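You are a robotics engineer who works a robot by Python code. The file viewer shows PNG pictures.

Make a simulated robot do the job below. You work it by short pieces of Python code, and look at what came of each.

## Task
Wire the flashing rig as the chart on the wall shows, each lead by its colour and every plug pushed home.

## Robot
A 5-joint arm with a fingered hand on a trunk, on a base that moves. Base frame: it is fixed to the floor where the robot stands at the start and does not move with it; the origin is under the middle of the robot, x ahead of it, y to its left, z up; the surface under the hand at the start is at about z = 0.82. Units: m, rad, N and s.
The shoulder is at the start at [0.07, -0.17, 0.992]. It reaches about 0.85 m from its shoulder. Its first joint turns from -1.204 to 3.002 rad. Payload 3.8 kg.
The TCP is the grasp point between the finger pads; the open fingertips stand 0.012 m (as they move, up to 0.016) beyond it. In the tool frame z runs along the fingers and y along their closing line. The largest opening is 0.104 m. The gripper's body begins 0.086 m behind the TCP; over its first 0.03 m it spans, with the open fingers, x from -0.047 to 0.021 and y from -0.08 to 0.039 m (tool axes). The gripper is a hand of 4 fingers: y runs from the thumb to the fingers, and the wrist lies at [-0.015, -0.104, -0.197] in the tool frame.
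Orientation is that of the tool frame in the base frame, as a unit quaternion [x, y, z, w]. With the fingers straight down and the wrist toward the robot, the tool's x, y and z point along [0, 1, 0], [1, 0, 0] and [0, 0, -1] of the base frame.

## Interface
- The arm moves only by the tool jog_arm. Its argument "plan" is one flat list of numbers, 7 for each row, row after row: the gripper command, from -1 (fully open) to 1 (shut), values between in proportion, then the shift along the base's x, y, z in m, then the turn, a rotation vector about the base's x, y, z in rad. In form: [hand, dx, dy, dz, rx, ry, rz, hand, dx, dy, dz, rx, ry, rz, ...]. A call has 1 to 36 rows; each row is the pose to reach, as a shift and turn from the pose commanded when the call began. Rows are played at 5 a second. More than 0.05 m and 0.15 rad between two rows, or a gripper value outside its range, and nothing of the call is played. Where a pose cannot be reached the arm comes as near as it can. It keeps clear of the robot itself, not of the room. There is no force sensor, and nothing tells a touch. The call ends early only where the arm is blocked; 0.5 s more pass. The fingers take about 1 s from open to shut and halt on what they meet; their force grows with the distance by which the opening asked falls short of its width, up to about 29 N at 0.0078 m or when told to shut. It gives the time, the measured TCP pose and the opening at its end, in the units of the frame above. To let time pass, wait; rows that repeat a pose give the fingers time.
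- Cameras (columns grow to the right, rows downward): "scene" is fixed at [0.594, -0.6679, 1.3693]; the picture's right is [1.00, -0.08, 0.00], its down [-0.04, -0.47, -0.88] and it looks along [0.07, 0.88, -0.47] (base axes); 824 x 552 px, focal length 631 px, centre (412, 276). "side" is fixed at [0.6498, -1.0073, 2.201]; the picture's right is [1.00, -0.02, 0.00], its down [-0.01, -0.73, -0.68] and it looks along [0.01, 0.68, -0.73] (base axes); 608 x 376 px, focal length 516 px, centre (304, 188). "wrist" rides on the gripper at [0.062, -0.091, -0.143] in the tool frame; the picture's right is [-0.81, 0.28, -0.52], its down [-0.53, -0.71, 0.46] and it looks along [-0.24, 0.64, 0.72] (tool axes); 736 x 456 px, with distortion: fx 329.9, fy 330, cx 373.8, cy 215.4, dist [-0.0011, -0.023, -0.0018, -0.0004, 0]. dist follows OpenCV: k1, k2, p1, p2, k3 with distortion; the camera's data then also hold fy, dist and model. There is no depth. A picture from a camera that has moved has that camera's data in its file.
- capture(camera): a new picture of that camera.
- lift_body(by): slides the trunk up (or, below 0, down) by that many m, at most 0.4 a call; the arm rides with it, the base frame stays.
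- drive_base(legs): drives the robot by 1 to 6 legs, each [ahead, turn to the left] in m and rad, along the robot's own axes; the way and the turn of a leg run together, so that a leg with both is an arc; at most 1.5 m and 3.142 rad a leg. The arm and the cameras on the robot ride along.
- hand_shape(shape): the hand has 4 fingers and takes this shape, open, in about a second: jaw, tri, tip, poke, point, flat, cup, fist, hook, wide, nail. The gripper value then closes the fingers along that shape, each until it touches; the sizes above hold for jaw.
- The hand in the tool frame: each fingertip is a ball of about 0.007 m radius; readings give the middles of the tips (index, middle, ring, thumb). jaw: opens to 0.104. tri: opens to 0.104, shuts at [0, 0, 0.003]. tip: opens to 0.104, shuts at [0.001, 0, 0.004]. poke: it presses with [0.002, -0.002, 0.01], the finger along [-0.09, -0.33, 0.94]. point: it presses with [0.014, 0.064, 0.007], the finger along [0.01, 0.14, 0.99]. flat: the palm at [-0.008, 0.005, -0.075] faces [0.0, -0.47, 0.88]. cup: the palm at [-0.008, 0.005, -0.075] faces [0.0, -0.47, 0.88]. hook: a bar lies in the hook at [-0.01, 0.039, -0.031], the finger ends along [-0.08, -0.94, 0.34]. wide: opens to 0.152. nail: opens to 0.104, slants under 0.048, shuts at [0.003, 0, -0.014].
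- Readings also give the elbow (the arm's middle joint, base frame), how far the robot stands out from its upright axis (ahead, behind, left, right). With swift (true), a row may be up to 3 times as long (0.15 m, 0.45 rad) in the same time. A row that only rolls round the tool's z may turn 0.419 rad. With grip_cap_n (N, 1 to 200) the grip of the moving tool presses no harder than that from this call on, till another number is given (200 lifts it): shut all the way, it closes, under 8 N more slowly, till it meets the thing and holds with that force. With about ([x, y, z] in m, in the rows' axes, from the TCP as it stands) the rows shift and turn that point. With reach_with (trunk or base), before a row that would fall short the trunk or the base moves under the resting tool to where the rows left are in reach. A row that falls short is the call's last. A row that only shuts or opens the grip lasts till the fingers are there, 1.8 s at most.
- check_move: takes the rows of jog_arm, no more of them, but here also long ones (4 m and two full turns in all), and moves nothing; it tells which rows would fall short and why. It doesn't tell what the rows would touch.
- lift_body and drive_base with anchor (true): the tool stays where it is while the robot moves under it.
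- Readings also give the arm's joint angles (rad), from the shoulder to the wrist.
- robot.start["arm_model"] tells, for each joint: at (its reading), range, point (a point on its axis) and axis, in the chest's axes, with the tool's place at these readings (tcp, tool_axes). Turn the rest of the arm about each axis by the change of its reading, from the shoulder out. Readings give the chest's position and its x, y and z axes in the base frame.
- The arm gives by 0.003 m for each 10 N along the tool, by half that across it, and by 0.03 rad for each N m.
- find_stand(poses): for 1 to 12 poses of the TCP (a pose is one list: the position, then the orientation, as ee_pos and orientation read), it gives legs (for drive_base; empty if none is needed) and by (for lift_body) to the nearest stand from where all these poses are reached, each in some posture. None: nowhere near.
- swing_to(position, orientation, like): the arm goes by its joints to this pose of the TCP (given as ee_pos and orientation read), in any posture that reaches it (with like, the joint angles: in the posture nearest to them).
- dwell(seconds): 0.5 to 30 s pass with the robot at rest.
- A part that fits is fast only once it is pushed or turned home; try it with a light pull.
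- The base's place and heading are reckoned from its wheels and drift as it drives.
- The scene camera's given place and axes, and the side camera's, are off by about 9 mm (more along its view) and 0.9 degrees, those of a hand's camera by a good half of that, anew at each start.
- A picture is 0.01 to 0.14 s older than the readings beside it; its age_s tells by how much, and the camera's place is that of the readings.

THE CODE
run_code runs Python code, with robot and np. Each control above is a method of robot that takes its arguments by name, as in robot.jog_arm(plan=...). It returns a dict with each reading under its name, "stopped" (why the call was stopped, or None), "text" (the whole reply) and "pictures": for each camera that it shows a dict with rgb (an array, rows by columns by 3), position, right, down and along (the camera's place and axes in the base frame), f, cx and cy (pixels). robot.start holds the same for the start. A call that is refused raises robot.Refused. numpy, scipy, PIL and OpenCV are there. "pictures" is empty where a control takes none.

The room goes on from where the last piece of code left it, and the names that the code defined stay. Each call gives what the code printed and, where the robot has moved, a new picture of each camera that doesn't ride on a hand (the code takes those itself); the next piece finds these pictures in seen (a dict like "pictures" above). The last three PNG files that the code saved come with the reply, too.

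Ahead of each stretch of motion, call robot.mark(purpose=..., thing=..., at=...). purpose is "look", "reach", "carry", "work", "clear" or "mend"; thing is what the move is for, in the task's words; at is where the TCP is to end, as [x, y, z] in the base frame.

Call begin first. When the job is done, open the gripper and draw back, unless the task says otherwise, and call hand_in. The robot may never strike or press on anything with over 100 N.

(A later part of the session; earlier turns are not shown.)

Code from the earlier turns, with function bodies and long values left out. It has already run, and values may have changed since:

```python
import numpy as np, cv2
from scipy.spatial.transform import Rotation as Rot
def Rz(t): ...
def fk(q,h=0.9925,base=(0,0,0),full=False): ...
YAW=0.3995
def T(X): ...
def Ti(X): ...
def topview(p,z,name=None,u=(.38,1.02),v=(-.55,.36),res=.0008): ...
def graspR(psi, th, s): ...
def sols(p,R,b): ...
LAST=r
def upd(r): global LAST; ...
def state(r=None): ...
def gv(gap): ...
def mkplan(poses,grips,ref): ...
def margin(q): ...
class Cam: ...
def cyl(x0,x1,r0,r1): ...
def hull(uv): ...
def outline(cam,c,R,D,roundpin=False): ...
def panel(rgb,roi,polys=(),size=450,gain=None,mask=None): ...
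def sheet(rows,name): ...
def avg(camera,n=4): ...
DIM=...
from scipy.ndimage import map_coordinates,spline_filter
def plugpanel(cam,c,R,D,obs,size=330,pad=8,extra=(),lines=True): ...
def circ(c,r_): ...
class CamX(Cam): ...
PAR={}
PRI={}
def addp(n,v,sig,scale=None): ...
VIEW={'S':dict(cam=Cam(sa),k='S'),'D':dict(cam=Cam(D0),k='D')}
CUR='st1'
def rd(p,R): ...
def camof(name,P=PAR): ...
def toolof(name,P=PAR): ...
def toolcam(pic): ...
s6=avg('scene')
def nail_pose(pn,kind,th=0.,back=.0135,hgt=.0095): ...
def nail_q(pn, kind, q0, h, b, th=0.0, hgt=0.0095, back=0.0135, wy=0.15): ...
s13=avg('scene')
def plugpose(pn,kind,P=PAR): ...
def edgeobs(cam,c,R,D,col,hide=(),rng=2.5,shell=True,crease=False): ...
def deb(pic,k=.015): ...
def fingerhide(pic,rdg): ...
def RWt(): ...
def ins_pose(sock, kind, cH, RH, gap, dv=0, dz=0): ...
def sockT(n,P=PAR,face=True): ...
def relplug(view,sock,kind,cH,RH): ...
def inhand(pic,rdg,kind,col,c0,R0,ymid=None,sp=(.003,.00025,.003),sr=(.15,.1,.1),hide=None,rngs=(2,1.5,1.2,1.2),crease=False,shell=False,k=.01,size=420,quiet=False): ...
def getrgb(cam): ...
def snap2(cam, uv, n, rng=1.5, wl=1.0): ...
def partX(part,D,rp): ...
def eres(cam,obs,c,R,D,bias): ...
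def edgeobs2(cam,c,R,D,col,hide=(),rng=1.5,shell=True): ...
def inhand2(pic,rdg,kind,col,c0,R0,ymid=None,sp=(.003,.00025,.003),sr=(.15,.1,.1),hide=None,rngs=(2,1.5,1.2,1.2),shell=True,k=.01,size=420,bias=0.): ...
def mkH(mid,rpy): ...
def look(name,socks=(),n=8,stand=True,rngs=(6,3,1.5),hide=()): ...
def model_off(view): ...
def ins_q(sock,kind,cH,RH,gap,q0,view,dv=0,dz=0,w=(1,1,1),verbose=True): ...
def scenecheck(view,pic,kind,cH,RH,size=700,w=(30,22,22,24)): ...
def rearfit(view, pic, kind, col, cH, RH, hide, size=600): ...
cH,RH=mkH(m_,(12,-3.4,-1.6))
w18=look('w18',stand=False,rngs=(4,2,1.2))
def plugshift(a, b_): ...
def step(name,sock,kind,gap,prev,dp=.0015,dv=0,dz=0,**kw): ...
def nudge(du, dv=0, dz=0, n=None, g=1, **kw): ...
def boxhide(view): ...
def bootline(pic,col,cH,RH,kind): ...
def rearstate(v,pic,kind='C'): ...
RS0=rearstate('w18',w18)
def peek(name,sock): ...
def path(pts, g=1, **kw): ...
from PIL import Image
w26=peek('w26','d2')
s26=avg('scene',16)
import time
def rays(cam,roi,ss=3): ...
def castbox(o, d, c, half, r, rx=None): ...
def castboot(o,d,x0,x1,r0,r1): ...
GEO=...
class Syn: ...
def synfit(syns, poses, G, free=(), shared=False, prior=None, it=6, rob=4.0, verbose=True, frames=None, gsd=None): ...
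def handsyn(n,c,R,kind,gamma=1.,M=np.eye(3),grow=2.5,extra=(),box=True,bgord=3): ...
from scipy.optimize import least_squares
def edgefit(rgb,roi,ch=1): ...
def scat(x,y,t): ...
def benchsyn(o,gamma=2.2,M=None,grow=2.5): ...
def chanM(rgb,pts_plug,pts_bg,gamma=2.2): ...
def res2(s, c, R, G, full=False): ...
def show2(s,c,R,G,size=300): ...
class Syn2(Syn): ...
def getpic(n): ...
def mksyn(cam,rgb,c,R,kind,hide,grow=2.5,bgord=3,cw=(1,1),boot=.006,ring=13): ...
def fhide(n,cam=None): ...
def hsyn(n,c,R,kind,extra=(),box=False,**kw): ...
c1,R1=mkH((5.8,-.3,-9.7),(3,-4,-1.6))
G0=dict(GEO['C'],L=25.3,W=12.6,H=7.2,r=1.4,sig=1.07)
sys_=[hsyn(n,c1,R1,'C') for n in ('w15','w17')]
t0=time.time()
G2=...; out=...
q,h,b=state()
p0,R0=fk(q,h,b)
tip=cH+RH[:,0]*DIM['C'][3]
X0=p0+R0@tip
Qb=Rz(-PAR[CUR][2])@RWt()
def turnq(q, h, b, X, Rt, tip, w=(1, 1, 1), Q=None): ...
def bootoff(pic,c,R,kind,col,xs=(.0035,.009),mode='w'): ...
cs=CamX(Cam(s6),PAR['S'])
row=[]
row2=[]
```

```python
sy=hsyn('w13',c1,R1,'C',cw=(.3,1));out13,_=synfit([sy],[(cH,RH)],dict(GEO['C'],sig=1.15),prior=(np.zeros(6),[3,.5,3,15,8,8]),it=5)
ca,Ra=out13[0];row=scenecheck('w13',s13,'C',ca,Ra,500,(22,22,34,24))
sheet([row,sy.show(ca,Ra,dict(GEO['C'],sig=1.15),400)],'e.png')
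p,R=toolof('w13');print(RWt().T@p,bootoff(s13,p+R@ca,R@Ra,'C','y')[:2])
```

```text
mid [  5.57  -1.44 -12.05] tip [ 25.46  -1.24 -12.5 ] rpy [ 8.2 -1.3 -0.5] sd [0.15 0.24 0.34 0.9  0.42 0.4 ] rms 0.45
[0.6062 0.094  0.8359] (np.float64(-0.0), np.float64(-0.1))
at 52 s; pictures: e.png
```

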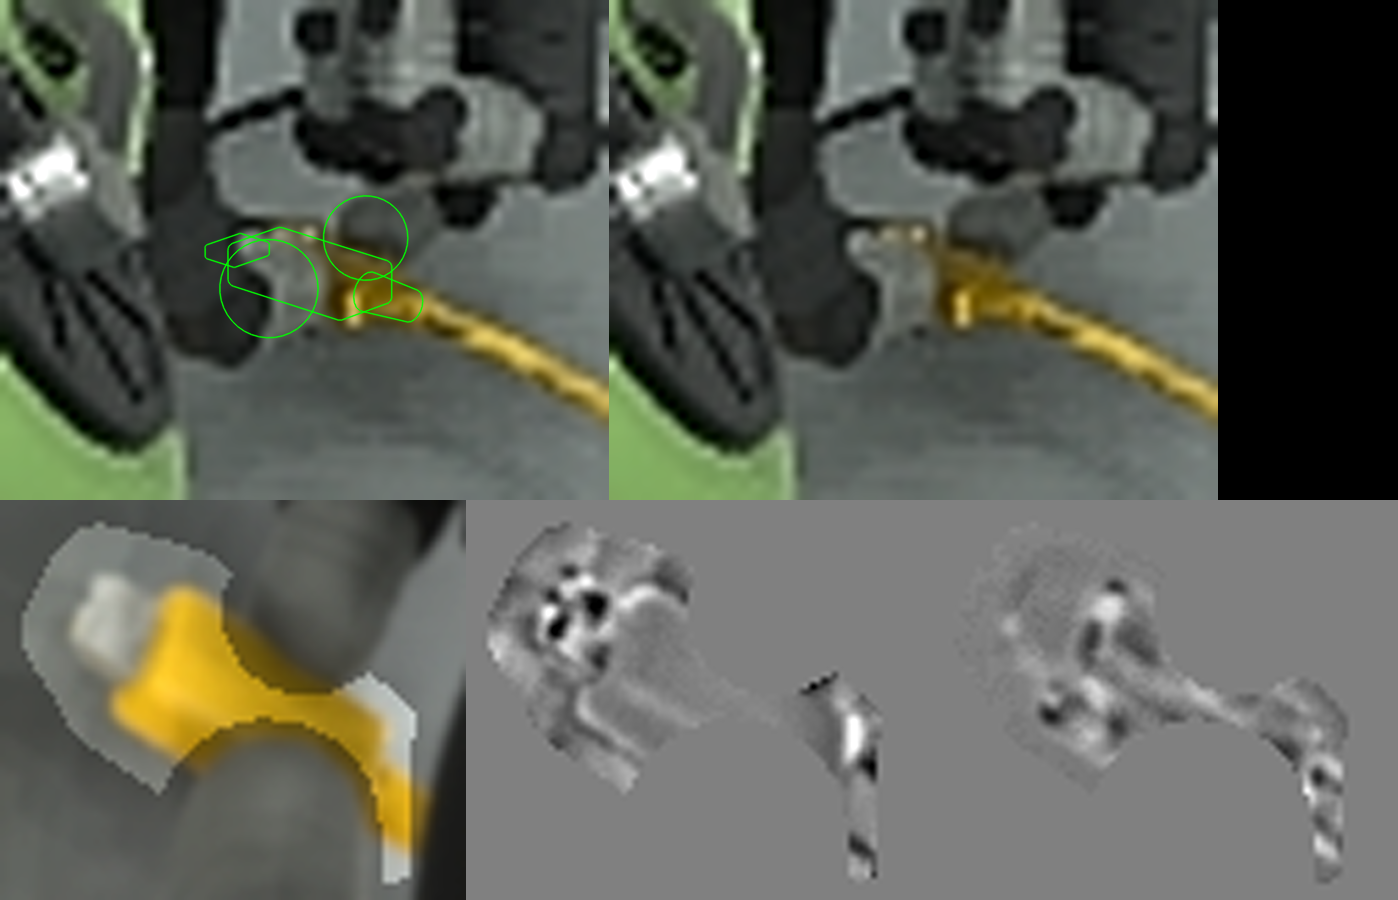

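```python
def twist(rows,piv,g=1,w=(1,.15,1),run=True,**kw):
    # rows: (du,dv,dz in mm of the tool point piv, roll, pitch, yaw in deg about the bench axes), from the pose now
    global Qb
    q,h,b=state();p,R=fk(q,h,b);Qb=Rz(-PAR[CUR][2])@RWt();X=p+R@piv;ps=[];qn=q
    for r_ in rows:
        Rt=Rot.from_rotvec(Qb@np.radians(r_[3:])).as_matrix()@R;qn,e=turnq(qn,h,b,X+Qb@np.array(r_[:3])*1e-3,Rt,piv,w);ps.append(fk(qn,h,b))
    print('last row: turn',(np.array(rows[-1][3:])+e).round(1),'q',qn.round(2),'margin',round(margin(qn),2));plan=mkplan(ps,[g]*len(ps) if np.isscalar(g) else g,(p,R))
    c=robot.check_move(plan=plan)['text']
    if not c.startswith('every'): print(c);return
    if run:
        r=upd(robot.jog_arm(plan=plan,**kw));print('stopped',r['stopped'],'gap',r['finger_gap'],r['fingertips'][0],r['fingertips'][3]);return r
PIN=np.array([.0043,-.0007,-.0115])
rows=[(.3,.1,-.4,1.5,0,-.6),(.6,.2,-.8,3,0,-1.2),(1,.3,-1.1,4.5,0,-1.8),(2,.3,-1.1,4.5,0,-1.8),(3,.3,-1.1,4.5,0,-1.8),(4,.3,-1.1,4.5,0,-1.8),(5,.3,-1.1,4.5,0,-1.8)]
robot.mark(purpose='work',thing='yellow small plug into dock 2',at=[0.877,0.030,0.854])
twist(rows,PIN,grip_cap_n=24)
w27=peek('w27','d2');s27=avg('scene',12)
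def axisview(n,sock,kind,depth=0,size=420):
    cam=camof(n);pic=VIEW[n]['pic'];D=DIM[kind];Q=RWt();c=Q@(sockT(sock)+[.00055-D[3]+depth,0,0]);bt=c+cyl(-D[0],-D[0]-.0095,.0033,.0027)@Q.T
    uv=cam(c-Q[:,0]*.018)[0];a=panel(deb(pic)['rgb'],np.r_[uv-[34,32],uv+[34,32]].round().astype(int),outline(cam,c,Q,D,False)[:1]+[hull(cam(bt))],size)
    pic=globals()['s'+n[1:]];cs=CamX(Cam(pic),PAR['S']);uv=cs(c-Q[:,0]*.016)[0]
    return [a,panel(pic['rgb'],np.r_[uv-[24,17],uv+[18,17]].round().astype(int),outline(cs,c,Q,D,False)[:2]+[hull(cs(bt))],size)]
sheet([axisview('w26','d2','C'),axisview('w27','d2','C')],'e.png')
```

```text
last row: turn [ 4.4  4.2 -1.9] q [ 0.46  0.82  0.52 -1.52  1.77] margin 0.49
stopped None gap 0.0068 [0.0031, 0.0101, -0.0139] [0.0039, -0.0123, -0.0157]
w27 drift [-0.5 -1.3 -1. ] noise [ 0.   0.1 -0.2 -3.7 -0.7  0.4] edges 227 0.7 {}
w27 tip - socket (u,v,z) mm [ 5.78 -0.06 -2.57] roll,pitch,yaw [ 4.   4.3 -1.8]
   px: rear face back, far edge out, near edge out, boot to near [ 1.54  0.21   nan -0.26]  -> tip depth mm 4.99 gap 0.0068
at 54 s; pictures: scene, side, e.png
```

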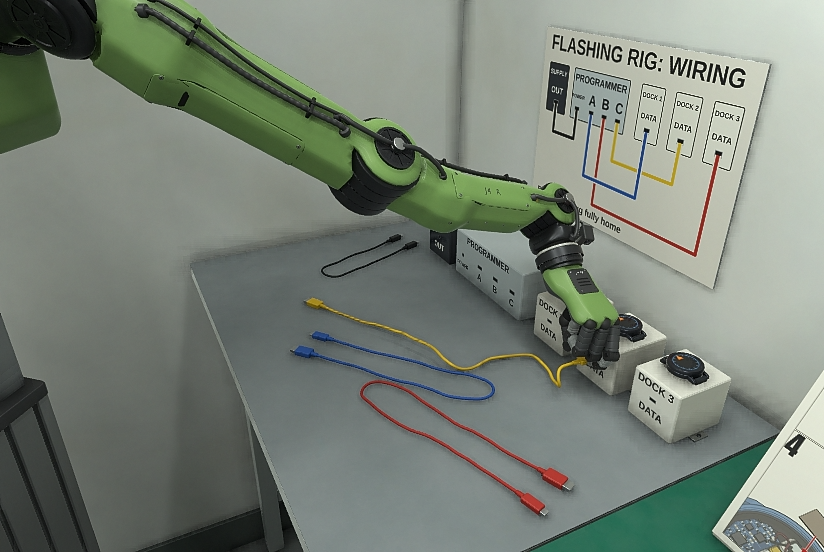

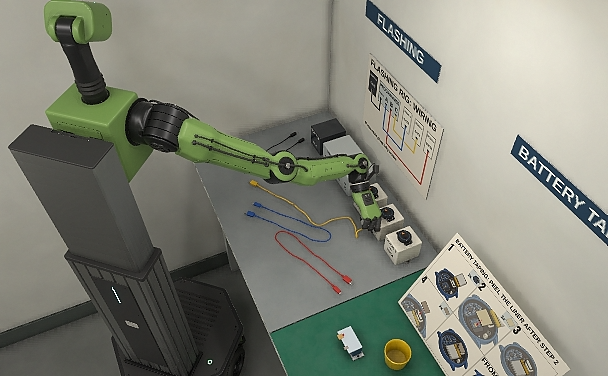

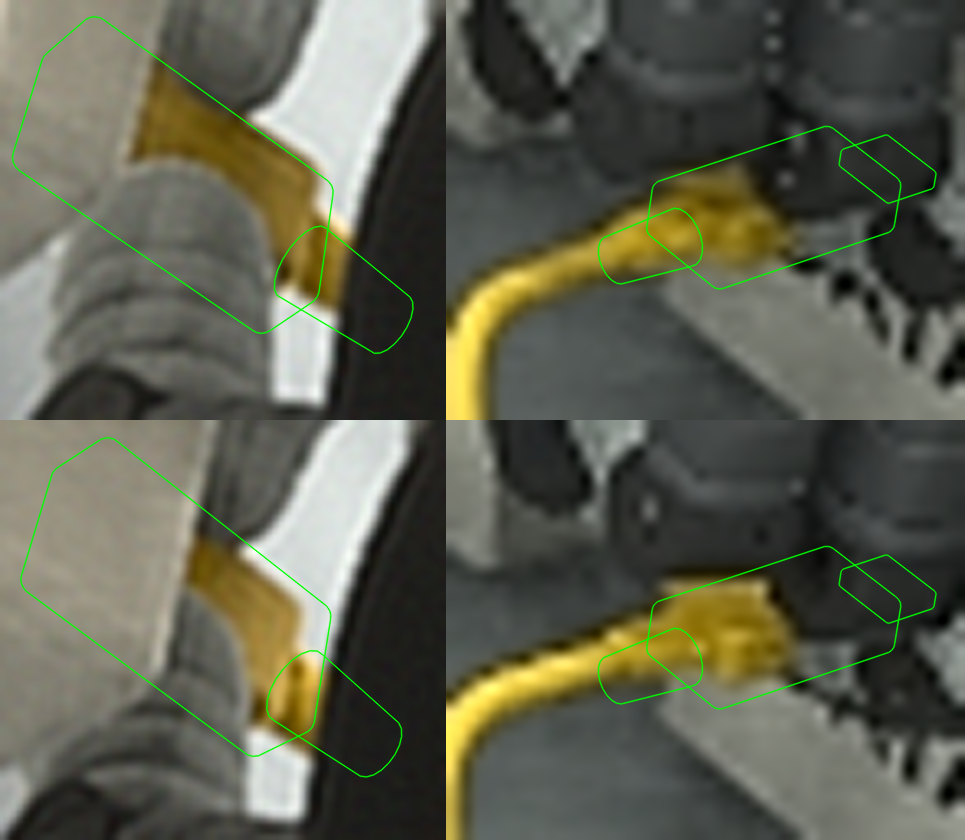

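```python
sheet([[panel(s26['rgb'],[550,295,660,400],[],700,gain=1.3),panel(s27['rgb'],[550,295,660,400],[],700,gain=1.3)]],'sz.png')
sheet([[panel(deb(w26)['rgb'],[330,120,480,340],[],800,gain=1.6),panel(deb(w27)['rgb'],[330,120,480,340],[],800,gain=1.6)]],'wz.png')
sd=avg('side',16);sheet([[panel(sd['rgb'],[340,185,410,250],[],700)]],'e.png')
print(LAST['text'])
```

```text
t: 53.8
ee_pos: [0.8726, 0.0317, 0.8551]
orientation: [0.975, 0.201, -0.052, 0.078]
finger_gap: 0.0068
shape: nail
fingertips: [[0.0031, 0.0101, -0.0139], [-0.0083, -0.0012, -0.0581], [-0.0251, -0.0047, -0.0662], [0.0039, -0.0123, -0.0157]]
joint angles: [0.459, 0.824, 0.0, 0.527, 0.0, -1.52, 1.761]
elbow: [0.5949, 0.0465, 1.1406]
joints allow a turn about the tool's z of: [0.0, 0.0]
trunk travel left (down, up): [-0.788, 0.152]
robot x, y, heading: [0.1316, -0.0031, 1.228]
stands out: [0.446, 0.272, 0.309, 0.732]
chest position: [0.1286, -0.0006, 1.3354]
chest axes: [[0.3337, 0.9427, 0.0012], [-0.9427, 0.3337, -0.0017], [-0.002, -0.0006, 1.0]]
at 54 s; pictures: sz.png, wz.png, e.png
```

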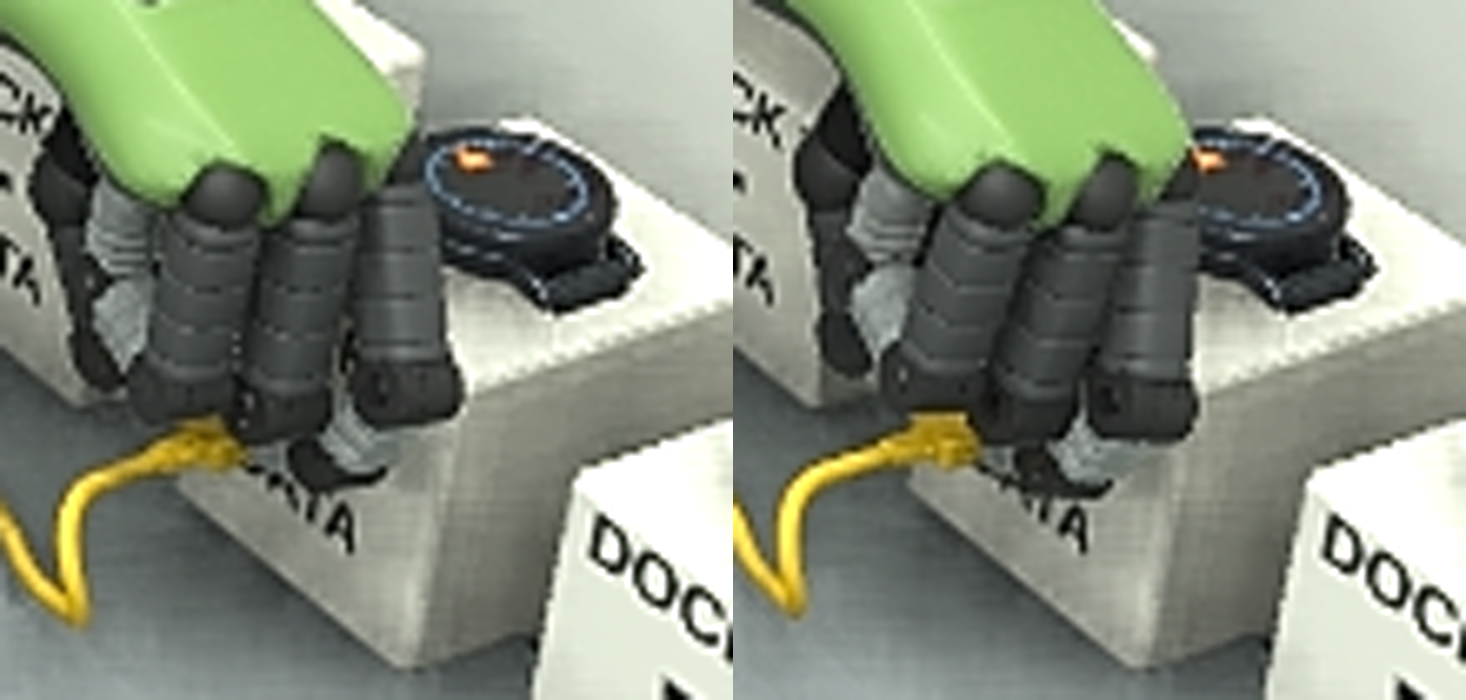

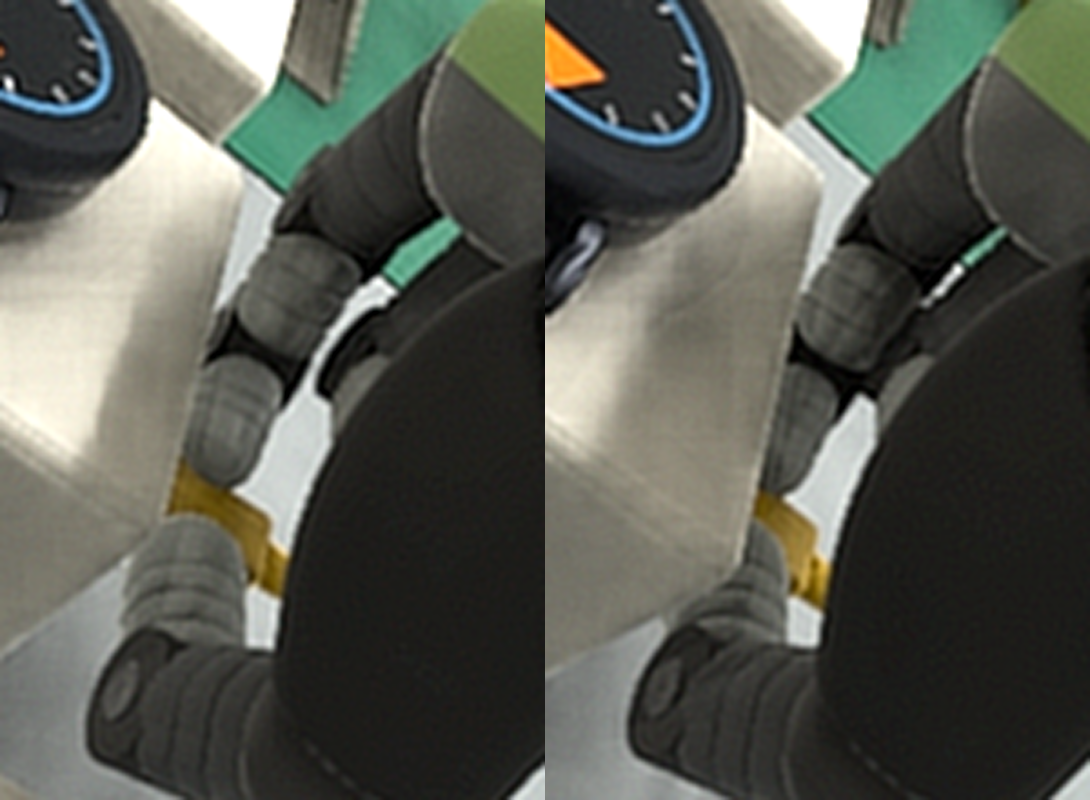

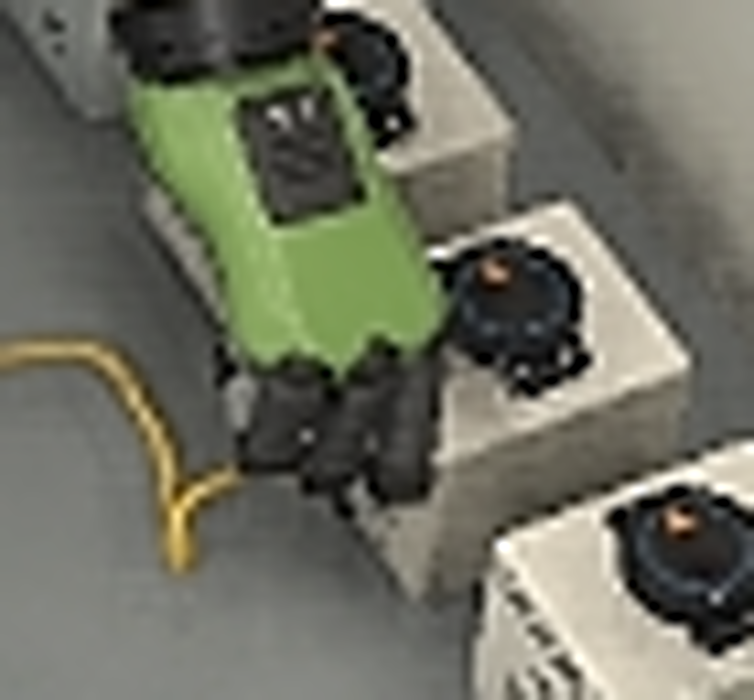

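```python
def rear3d(n,sock,kind,col,spic=None):
    # where the rear end of the plug stands, from the wrist picture (rear face, boot) and the scene picture (boot)
    D=DIM[kind];Q=RWt();pic=VIEW[n]['pic'];rs=rearstate(n,pic,kind)-RS0;p,R=toolof(n);c=p+R@cH;Rp=R@RH;cw=camof(n);Xb=c-Rp[:,0]*(D[0]+.003)
    uv=cw(Xb)[0];t=cw(Xb-Rp[:,0]*.001)[0]-uv;t/=np.linalg.norm(t);nn=np.array([-t[1],t[0]]);uv2=uv+t*rs[0]+nn*rs[3]
    J=np.stack([(cw(Xb+Q[:,i]*.001)[0]-uv) for i in range(3)],1);d=np.linalg.pinv(J)@(uv2-uv)*1e-3;X=Xb+Q@d;ry=(X-cw.o)/np.linalg.norm(X-cw.o);spic=spic or globals()['s'+n[1:]];cs=CamX(Cam(spic),PAR['S'])
    for _ in range(3):
        cc=X+Rp[:,0]*(D[0]+.003);o=bootoff(spic,cc,Rp,kind,col,(.002,.007))[0];o2=bootoff(spic,cc+ry*.001,Rp,kind,col,(.002,.007))[0]
        X=X+ry*.001*o/-(.68)
    e=(Q.T@X-sockT(sock)+[D[0]+.003+D[3]-.00055,0,0])*1e3;pin=(Q.T@(p+R@PIN)-sockT(sock))*1e3
    print(n,'rear end: depth past the face, v, z',e.round(2),' pinch v,z',pin[1:].round(2),'u',round(pin[0],2),'last',o);return e
for n in ('w18','w19','w20','w21','w22','w23','w24','w25','w26','w27'): rear3d(n,'d2','C','y')
```

```text
w18 rear end: depth past the face, v, z [-3.24  0.06  0.45]  pinch v,z [-0.63  0.76] u -24.4 last -0.0
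w19 rear end: depth past the face, v, z [ 0.29 -0.08  0.81]  pinch v,z [-0.49  0.52] u -19.92 last 0.0
w20 rear end: depth past the face, v, z [ 0.29 -0.43  0.58]  pinch v,z [-0.58  0.23] u -19.33 last 0.0
w21 rear end: depth past the face, v, z [ 0.37 -0.64 -0.6 ]  pinch v,z [-0.89 -0.42] u -19.61 last -0.0
w22 rear end: depth past the face, v, z [ 0.65 -2.28 -1.96]  pinch v,z [-2.23 -1.48] u -19.51 last -0.0
w23 rear end: depth past the face, v, z [ 0.84 -3.35 -2.99]  pinch v,z [-2.72 -1.93] u -18.78 last -0.01
w24 rear end: depth past the face, v, z [ 0.86 -1.43 -1.14]  pinch v,z [-1.21 -0.65] u -18.57 last 0.0
w25 rear end: depth past the face, v, z [ 1.37 -1.56  0.54]  pinch v,z [-1.35  0.21] u -17.69 last -0.0
w26 rear end: depth past the face, v, z [1.62 0.02 1.58]  pinch v,z [-0.52  0.31] u -17.52 last -0.0
w27 rear end: depth past the face, v, z [5.37 2.   1.39]  pinch v,z [ 0.08 -0.45] u -15.75 last 0.0
at 54 s; pictures: none, as the robot has not moved
```

```python
tc=toolcam(w27);ol=outline(tc,cH,RH,DIM['C'],False)[:1]+[hull(tc(cH+cyl(-.0256,-.0351,.0033,.0027)@RH.T))]
sheet([[panel(deb(x)['rgb'],[366,228,420,292],ol,620,gain=1.7) for x in (w18,w26,w27)]],'wz.png')
```

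```text
at 54 s; pictures: wz.png
```

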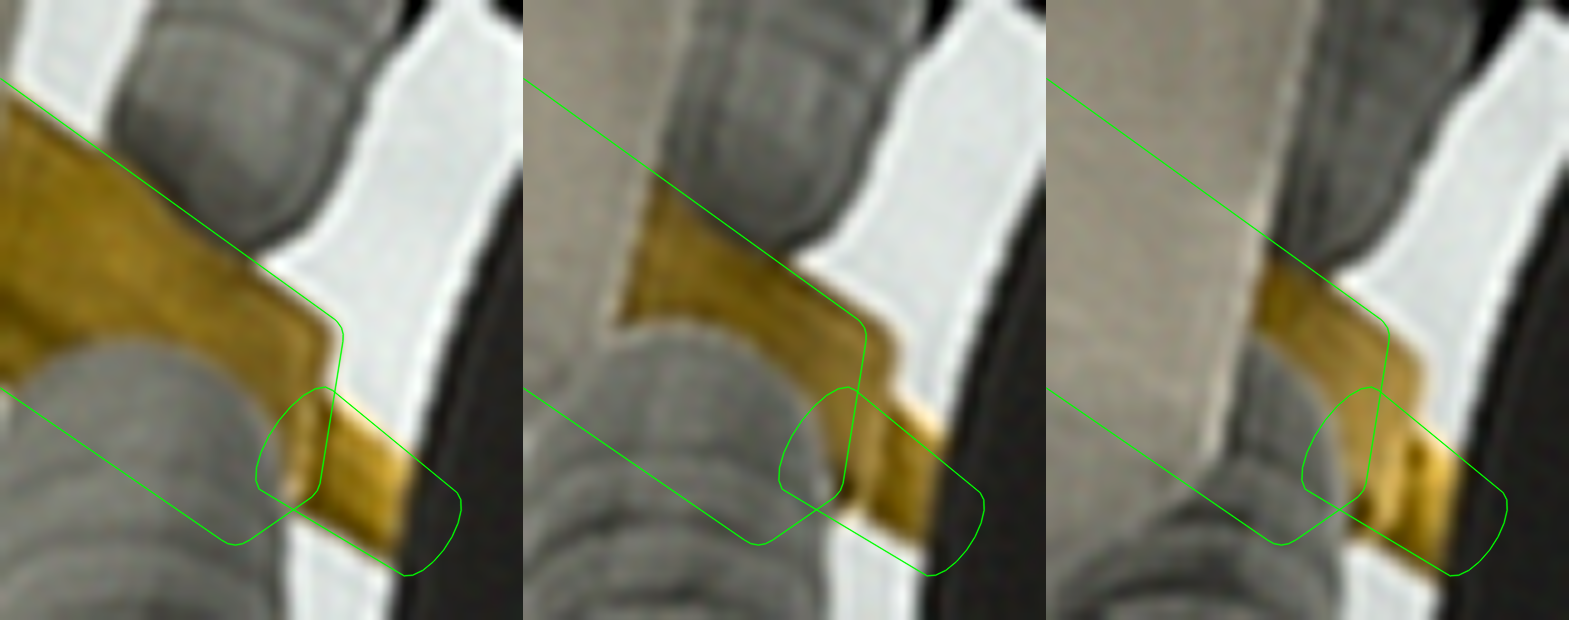

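```python
rows=[(1,-.3,-.2,-.8,-1.4,0),(2,-.6,-.4,-1.6,-2.8,0),(3,-.7,-.5,-2.3,-4,0),(4,-.7,-.5,-2.3,-4,0),(4.5,-.7,-.5,-2.3,-4,0)]
twist(rows,PIN,w=(.3,1,1))
w28=peek('w28','d2');s28=avg('scene',12);rear3d('w28','d2','C','y')
sheet([axisview('w27','d2','C'),axisview('w28','d2','C',.0069)],'e.png')
sheet([[panel(deb(x)['rgb'],[366,228,420,292],ol,620,gain=1.7) for x in (w27,w28)]+[panel(deb(w28)['rgb'],[330,120,480,340],[],620,gain=1.6)]],'wz.png')
```

```text
last row: turn [-1.5 -4.   0. ] q [ 0.4   0.82  0.61 -1.52  1.84] margin 0.49
stopped None gap 0.0069 [0.0031, 0.0101, -0.0139] [0.003, -0.0117, -0.015]
w28 drift [-0.5 -1.3 -1. ] noise [ 0.1 -0.3 -0.4 -6.  -2.2 -2.1] edges 227 0.62 {}
w28 tip - socket (u,v,z) mm [ 9.97 -1.43 -2.34] roll,pitch,yaw [ 2.5  0.5 -1.8]
   px: rear face back, far edge out, near edge out, boot to near [ 3.85  1.13   nan -2.08]  -> tip depth mm 8.01 gap 0.0069
w28 rear end: depth past the face, v, z [ 7.96  0.02 -0.22]  pinch v,z [-1.22 -1.65] u -11.64 last 0.0
at 55 s; pictures: scene, side, e.png, wz.png
```

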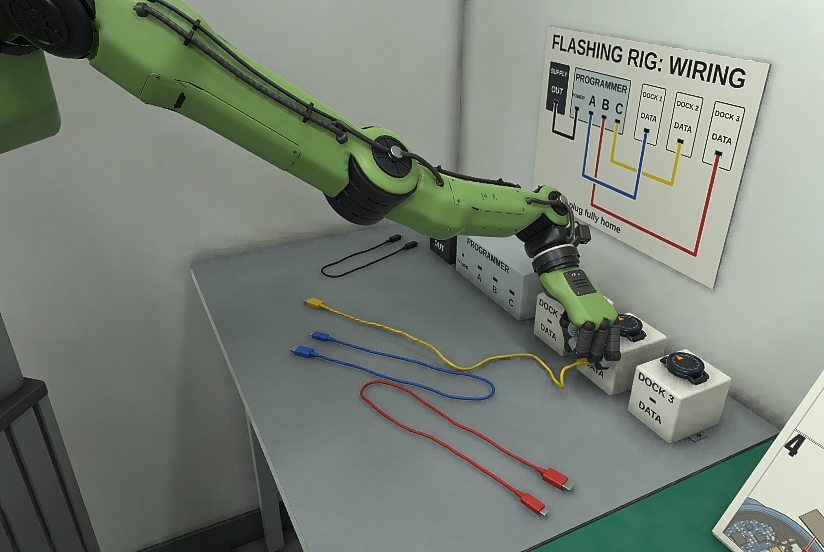

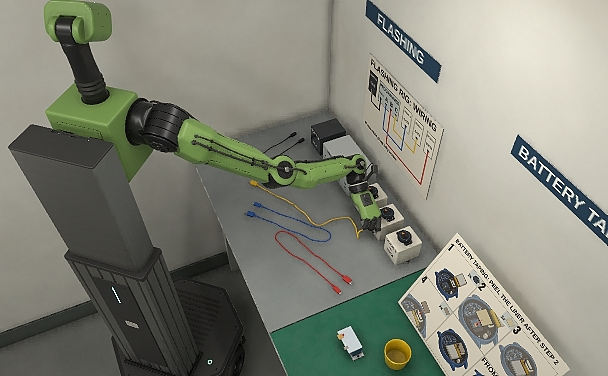

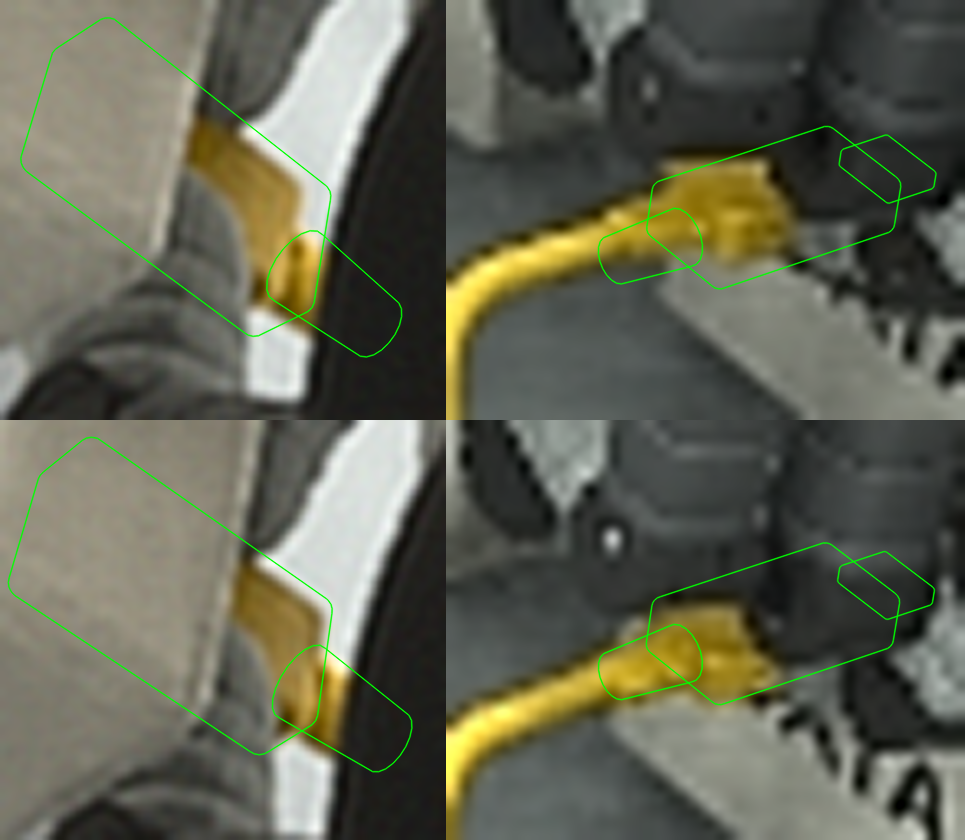

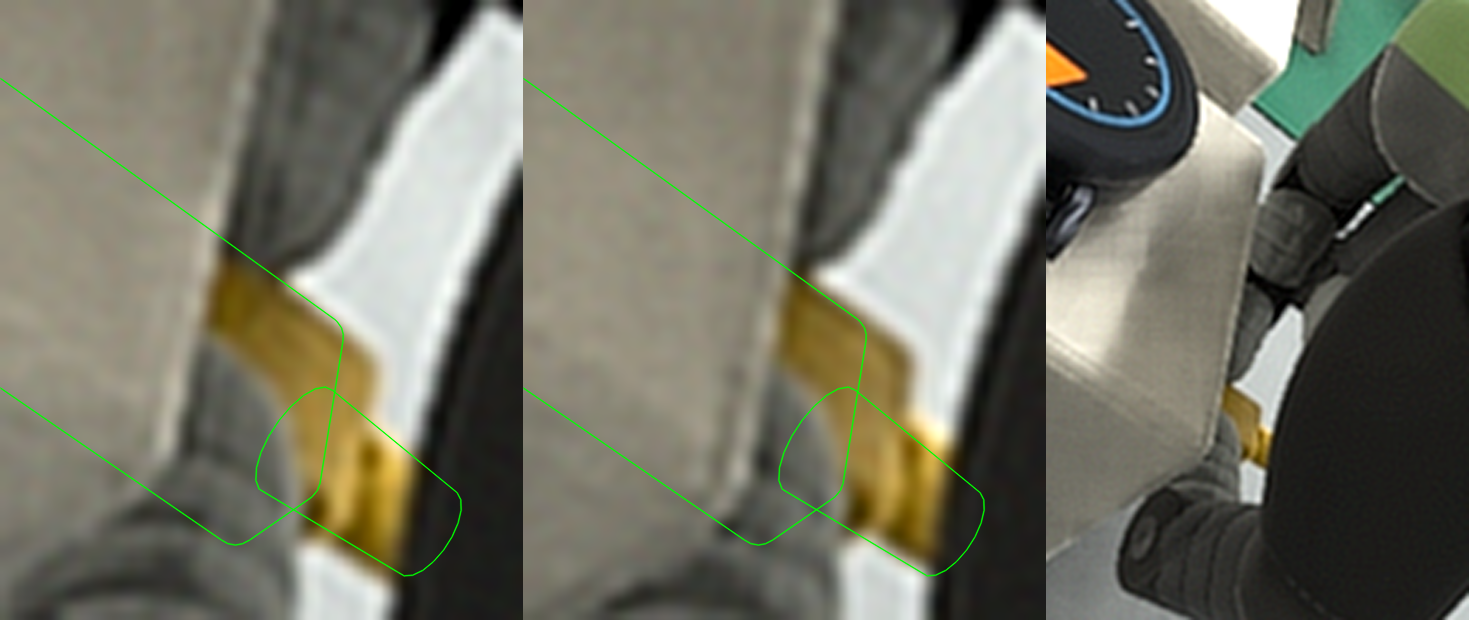

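```python
twist([(1,.3,.3,-.5,-1.2,0),(2,.5,.5,-1,-2.4,0)],PIN,w=(.3,1,1))
w29=peek('w29','d2');s29=avg('scene',12)
sheet([axisview('w28','d2','C',.0069),axisview('w29','d2','C',.0069)],'e.png')
```

```text
last row: turn [-0.8 -2.4  0. ] q [ 0.36  0.82  0.66 -1.52  1.89] margin 0.48
stopped None gap 0.0069 [0.0031, 0.0101, -0.0139] [0.0014, -0.0123, -0.0152]
w29 drift [-0.5 -1.3 -1. ] noise [-0.6  0.4 -0.2  0.1  4.6  2.4] edges 228 0.58 {}
w29 tip - socket (u,v,z) mm [10.88 -1.25 -0.76] roll,pitch,yaw [ 2.1 -1.8 -1.9]
   px: rear face back, far edge out, near edge out, boot to near [ 3.89  1.78   nan -1.4 ]  -> tip depth mm 8.9 gap 0.0069
at 56 s; pictures: scene, side, e.png
```

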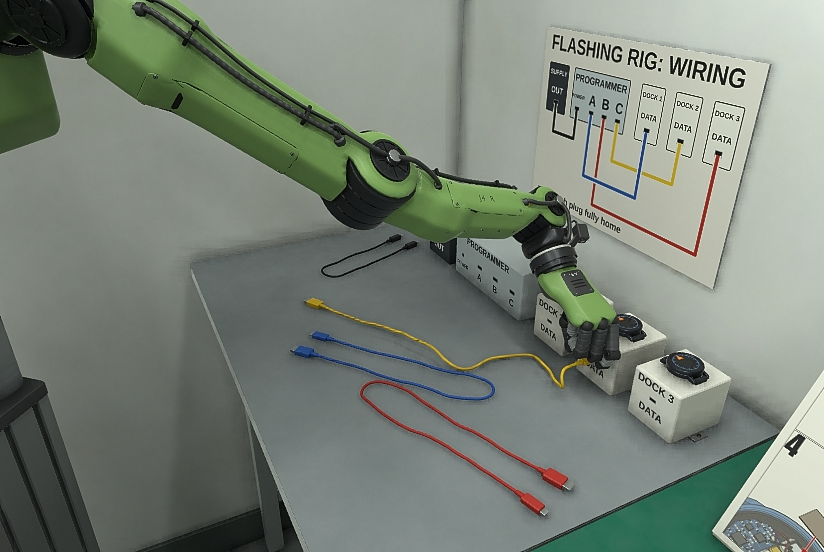

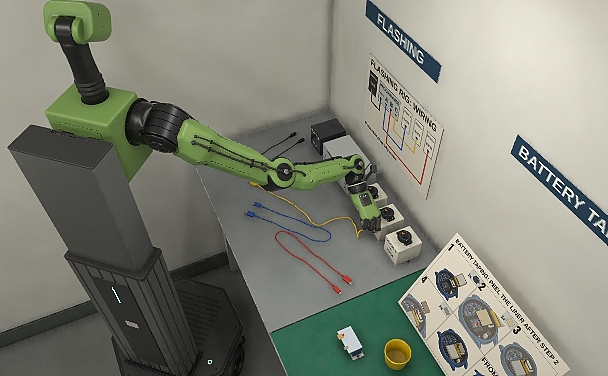

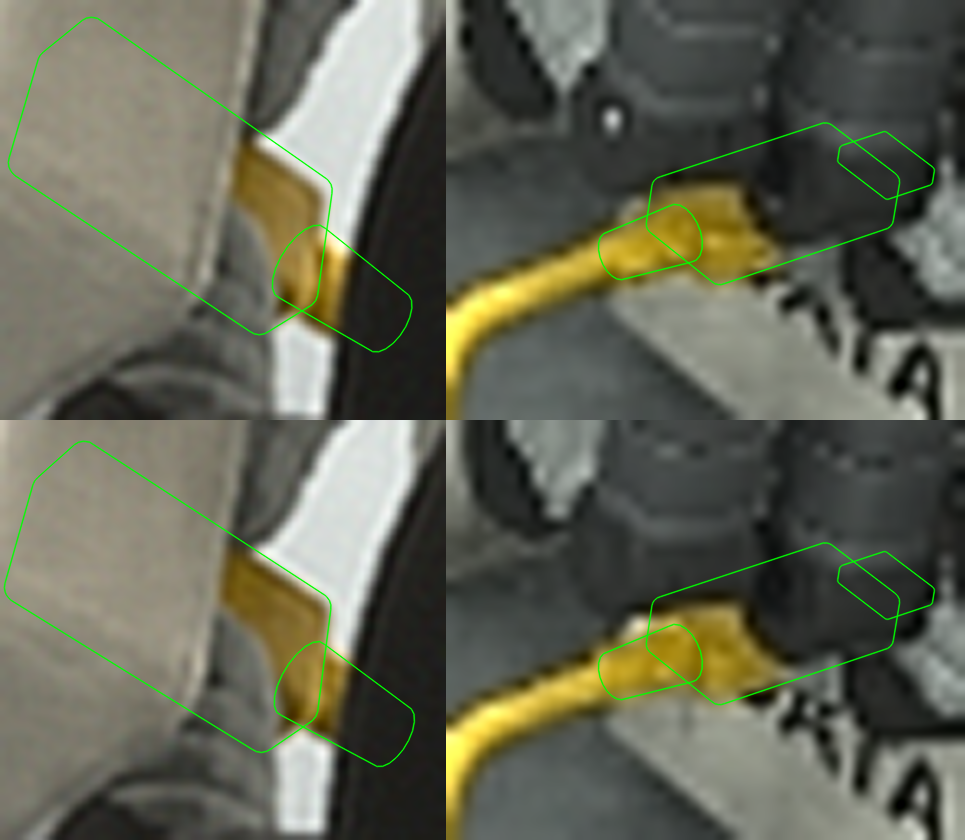

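```python
print(PRI['pyA2'],PRI['st3'],PRI['nw29'],list(VIEW))
topview(s29,.826,'top.png')
```

```text
(array([0.4729, 0.2983, 2.3639]), array([0.01, 0.01, 0.2 ])) (array([-0.0002, -0.0002, -0.0017]), array([0.0015, 0.0015, 0.005 ])) (array([0., 0., 0., 0., 0., 0.]), array([0.0006, 0.0006, 0.0006, 0.0015, 0.0015, 0.0015])) ['S', 'D', 'w0', 'w1', 'w2', 'w3', 'w4', 'w6', 'S6', 'w8', 'w9', 'w14', 'w15', 'w16', 'w17', 'w13', 'w18', 'w19', 'w20', 'w21', 'w22', 'w23', 'w24', 'w25', 'w26', 'w27', 'w28', 'w29']
at 56 s; pictures: top.png
```

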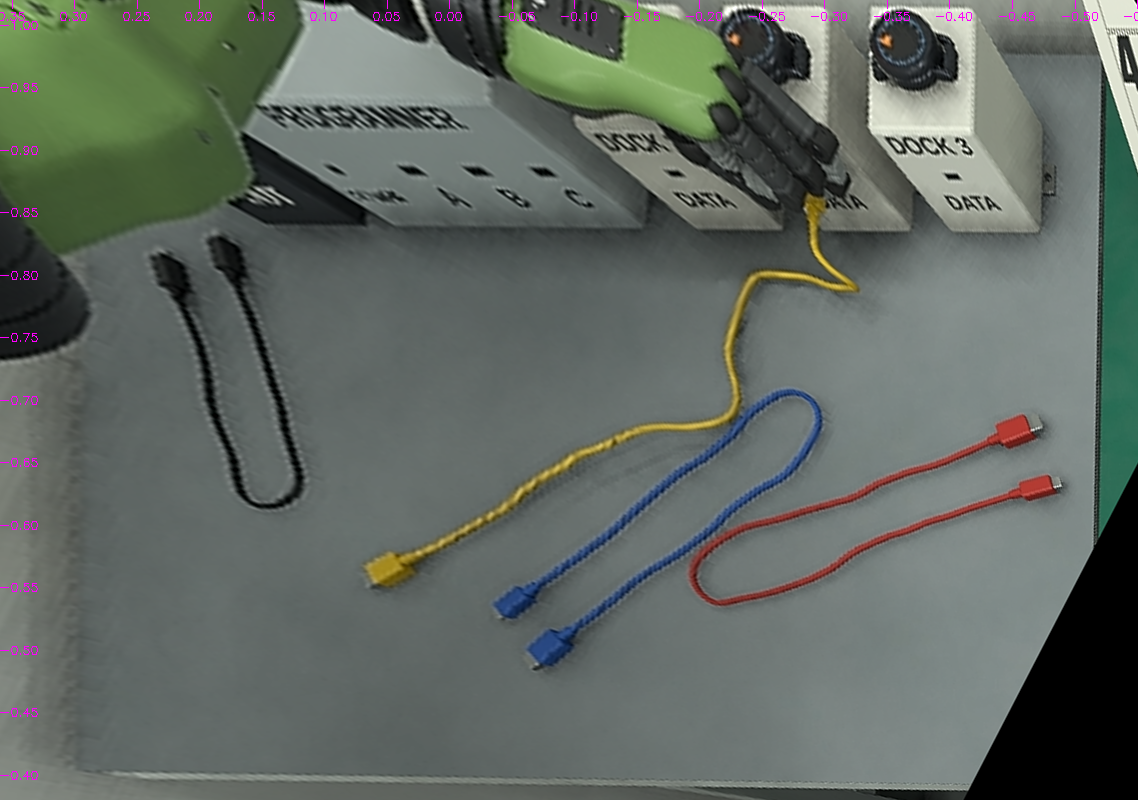

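```python
def scam(pic): return CamX(Cam(pic),PAR['S'])
def locate(pn,kind,col,cams,guess=None,rngs=(3,2,1.5,1.2),size=330):
    # cams: list of (camera, hide polygons, is the scene camera); fits x, y, heading of a plug lying on the bench
    if guess is not None: addp(pn,guess,[.01,.01,.2])
    x=PAR[pn].copy();D=DIM[kind];un=lambda x: (np.array([x[0],x[1],PAR['zt'][0]+D[2]/2]),Rz(x[2]))
    for rng in rngs:
        ob=[edgeobs(cam,*un(x),D,col,hide,rng*(1 if sc else 1.6),shell=not sc) for cam,hide,sc in cams]
        f=lambda x: np.concatenate([eres(cam,o,*un(x),D,PAR['bias'][1 if sc else 0]) for (cam,hide,sc),o in zip(cams,ob) if o])
        x=least_squares(f,x,loss='soft_l1',f_scale=.4,x_scale=[.001,.001,.03]).x
    PAR[pn]=x;c,R=un(x);print(pn,'middle',T(c-R[:,0]*.013).round(4),'heading',round(np.degrees(x[2]-YAW),1),'rms',np.sqrt(np.mean(f(x)**2)).round(2))
    return [plugpanel(cam,c,R,D,o,size) for (cam,hide,sc),o in zip(cams,ob)]
def guess(u,v,hd):
    a=np.radians(hd);return np.r_[Ti([u+.013*np.cos(a),v+.013*np.sin(a),0])[:2],a+YAW]
sheet([locate('pyA3','A','y',[(scam(s29),[],True)],guess(.5635,.048,110),rngs=(4,3,2,1.5,1.2),size=500)],'e.png')
```

```text
pyA3 middle [0.5626 0.0434 0.8258] heading 113.4 rms 0.36
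at 56 s; pictures: e.png
```

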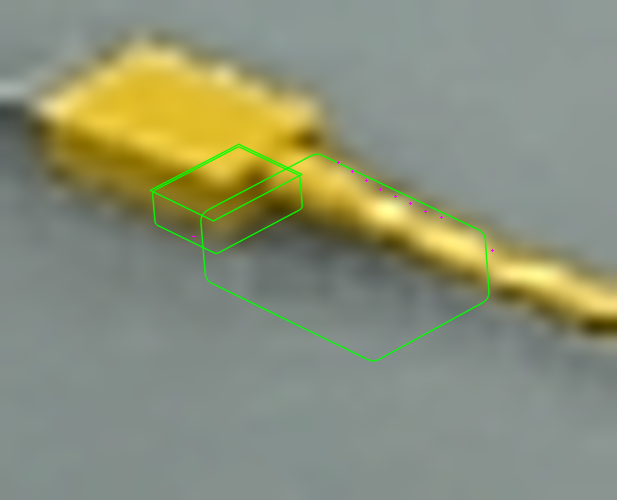

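```python
def onplane(cam,uv,z):
    n=cv2.undistortPoints(np.array(uv,float).reshape(-1,1,2),cam.K,np.array(cam.d,float)).reshape(-1,2);d=np.c_[n,np.ones(len(n))]@cam.R.T;return cam.o+d*((z-cam.o[2])/d[:,2])[:,None]
def top2(pic,name='top.png',z=.825,**kw):
    cs=scam(pic);p=dict(pic,position=cs.o,right=cs.R[:,0],down=cs.R[:,1],along=cs.R[:,2]);return topview(p,z,name,**kw)
X=T(onplane(scam(s29),[[314,303]],.827))[0];print(X)
sheet([locate('pyA3','A','y',[(scam(s29),[],True)],guess(X[0],X[1],112),rngs=(4,3,2,1.5,1.2),size=500)],'e.png')
print(PAR['pyA3'],PAR['pyA2'])
```

```text
[0.554  0.0713 0.827 ]
pyA3 middle [0.5557 0.0731 0.8258] heading 118.9 rms 0.07
[0.4732 0.2915 2.4754] [0.4712 0.2955 2.3573]
at 56 s; pictures: e.png
```

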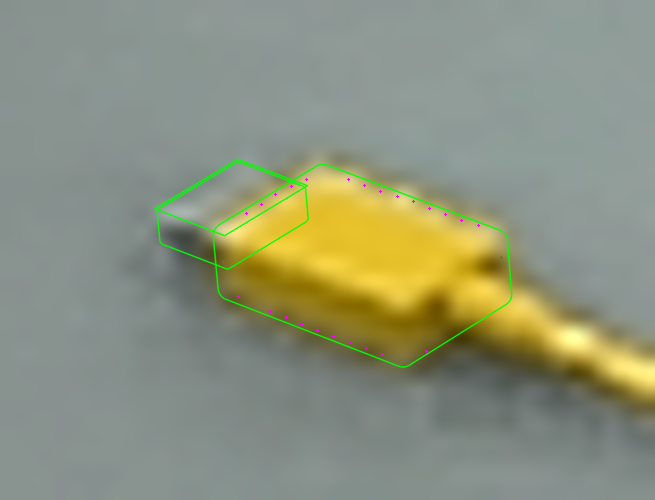

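```python
def nomH(th,back=.0165,roll=3.,pitch=0.,yaw=-1.5):
    R=graspR(0,np.radians(th),1).T@Rot.from_rotvec(np.radians([roll,pitch,yaw])).as_matrix();return np.array([.0043,-.0012,-.012])+R[:,0]*back,R
b0=state()[2];print(T(np.r_[b0[:2],0]),np.degrees(b0[2]-YAW))
def fmt(L): return ' / '.join(f'h{x[0]:.3f} q[{" ".join("%.2f"%v for v in x[1])}] m{x[2]:.2f}' for x in L) or '-'
for th in (10,15):
    print('theta',th)
    for hd in (35,40,47.6,52,56,60,65,70):
        bb=np.r_[b0[:2],np.radians(hd)+YAW];c_,R_=nomH(th)
        print(hd,'pick',fmt(sols(*nail_pose('pyA3','A',np.radians(th),.0165),bb)))
        for g in (-.012,.04): print('      C',g,fmt([x for x in sols(*rd(*ins_pose('C','A',c_,R_,g)),bb) if x[1][1]<1.5]))
```

```text
[ 0.1173 -0.0514  0.    ] 47.60451201570071
theta 10
35 pick -
      C -0.012 -
      C 0.04 -
40 pick -
      C -0.012 -
      C 0.04 -
47.6 pick -
      C -0.012 -
      C 0.04 -
52 pick h1.152 q[-0.99 2.17 2.50 -1.06 2.60] m0.01
      C -0.012 h1.288 q[0.31 0.72 1.20 -1.87 2.15] m0.13
      C 0.04 h1.341 q[0.16 0.65 1.31 -1.85 2.27] m0.16
56 pick h1.168 q[-0.98 1.92 2.49 -1.08 2.41] m0.02
      C -0.012 h1.371 q[0.29 0.68 0.91 -1.61 2.24] m0.40
      C 0.04 h1.412 q[0.14 0.62 1.04 -1.61 2.35] m0.39
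60 pick h1.191 q[-0.94 1.62 2.45 -1.07 2.16] m0.06 / h1.456 q[-0.42 0.38 1.54 -0.51 0.86] m0.74
      C -0.012 h1.419 q[0.32 0.67 0.63 -1.39 2.28] m0.60
      C 0.04 h1.462 q[0.18 0.60 0.76 -1.40 2.39] m0.60
65 pick -
      C -0.012 -
      C 0.04 -
70 pick -
      C -0.012 -
      C 0.04 -
theta 15
35 pick -
      C -0.012 -
      C 0.04 -
40 pick -
      C -0.012 -
      C 0.04 -
47.6 pick -
      C -0.012 -
      C 0.04 -
52 pick h1.147 q[-0.90 1.96 2.50 -0.97 2.44] m0.02
      C -0.012 h1.274 q[0.25 0.74 1.31 -1.88 2.22] m0.13
      C 0.04 h1.316 q[0.10 0.68 1.44 -1.89 2.34] m0.11
56 pick h1.173 q[-0.90 1.69 2.46 -0.98 2.22] m0.06
      C -0.012 h1.358 q[0.21 0.70 1.06 -1.63 2.32] m0.38
      C 0.04 h1.389 q[0.06 0.65 1.21 -1.67 2.43] m0.34
60 pick h1.213 q[-0.86 1.35 2.37 -0.94 1.93] m0.14
      C -0.012 h1.411 q[0.22 0.68 0.80 -1.42 2.38] m0.58
      C 0.04 h1.442 q[0.07 0.63 0.96 -1.47 2.48] m0.52
65 pick h1.437 q[-0.54 0.49 1.60 -0.44 1.10] m0.61
      C -0.012 -
      C 0.04 -
70 pick -
      C -0.012 -
      C 0.04 -
at 56 s; pictures: none, as the robot has not moved
```

```python
bb=np.r_[b0[:2],np.radians(60)+YAW]
for hh in (1.42,1.43,1.44,1.45,1.46):
    qn,th,eo=nail_q('pyA3','A',np.array([-.42,.38,1.54,-.51,.86]),hh,bb,np.radians(10),back=.0165);print(hh,qn.round(2),round(th,1),eo.round(1))
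robot.mark(purpose='clear',thing='yellow small plug in dock 2',at=[0.846,0.022,0.89])
go=gv(.024)
twist([(-2.5,0,0,0,0,0),(-5,0,.3,0,0,0),(-5,0,.3,0,0,0),(-8,0,6,0,0,0),(-17,1,19,0,0,0),(-30,3,32,0,0,0),(-36,5,38,0,0,0)],PIN,g=[1,1,go,go,go,go,go],w=(1,1,1))
w30=look('w30',stand=False);s30=avg('scene',12)
def seatview(n,sock,kind,size=420,depth=None,wrist=True):
    D=DIM[kind];Q=RWt();c=Q@(sockT(sock)+[.00055+(0 if depth is None else depth-D[3]),0,0]);bt=c+cyl(-D[0],-D[0]-.0095,.0033,.0027)@Q.T;out=[]
    if wrist:
        cam=camof(n);uv=cam(c-Q[:,0]*.016)[0];out.append(panel(deb(VIEW[n]['pic'])['rgb'],np.r_[uv-[38,34],uv+[38,34]].round().astype(int),outline(cam,c,Q,D,False)[:1]+[hull(cam(bt))],size))
    pic=globals()['s'+n[1:]];cs=scam(pic);uv=cs(c-Q[:,0]*.016)[0];roi_=np.r_[uv-[22,17],uv+[20,17]].round().astype(int)
    return out+[panel(pic['rgb'],roi_,outline(cs,c,Q,D,False)[:1]+[hull(cs(bt))],size),panel(pic['rgb'],roi_,[],size)]
sheet([seatview('w30','d2','C')],'e.png');Image.fromarray(w30['rgb']).save('w.png')
```

```text
1.42 [-0.47  0.43  1.7  -0.64  0.91] 9.2 [-0. -0.  0.]
1.43 [-0.45  0.41  1.65 -0.6   0.89] 9.5 [-0. -0.  0.]
1.44 [-0.44  0.4   1.61 -0.57  0.88] 9.7 [-0. -0.  0.]
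1.45 [-0.42  0.38  1.56 -0.53  0.87] 9.9 [-0. -0.  0.]
1.46 [-0.41  0.37  1.51 -0.5   0.86] 10.1 [ 0.  0. -0.]
last row: turn [-8.3  2.  -1.4] q [ 0.18  0.85  1.   -1.84  1.95] margin 0.17
stopped None gap 0.0245 [0.0019, 0.0193, -0.0137] [0.002, -0.0202, -0.015]
w30 drift [-0.5 -1.3 -1. ] noise [-0.2 -0.6 -0.6 -1.5 -1.3 -0.7] edges 252 0.69 {}
at 58 s; pictures: scene, side, e.png, w.png
```

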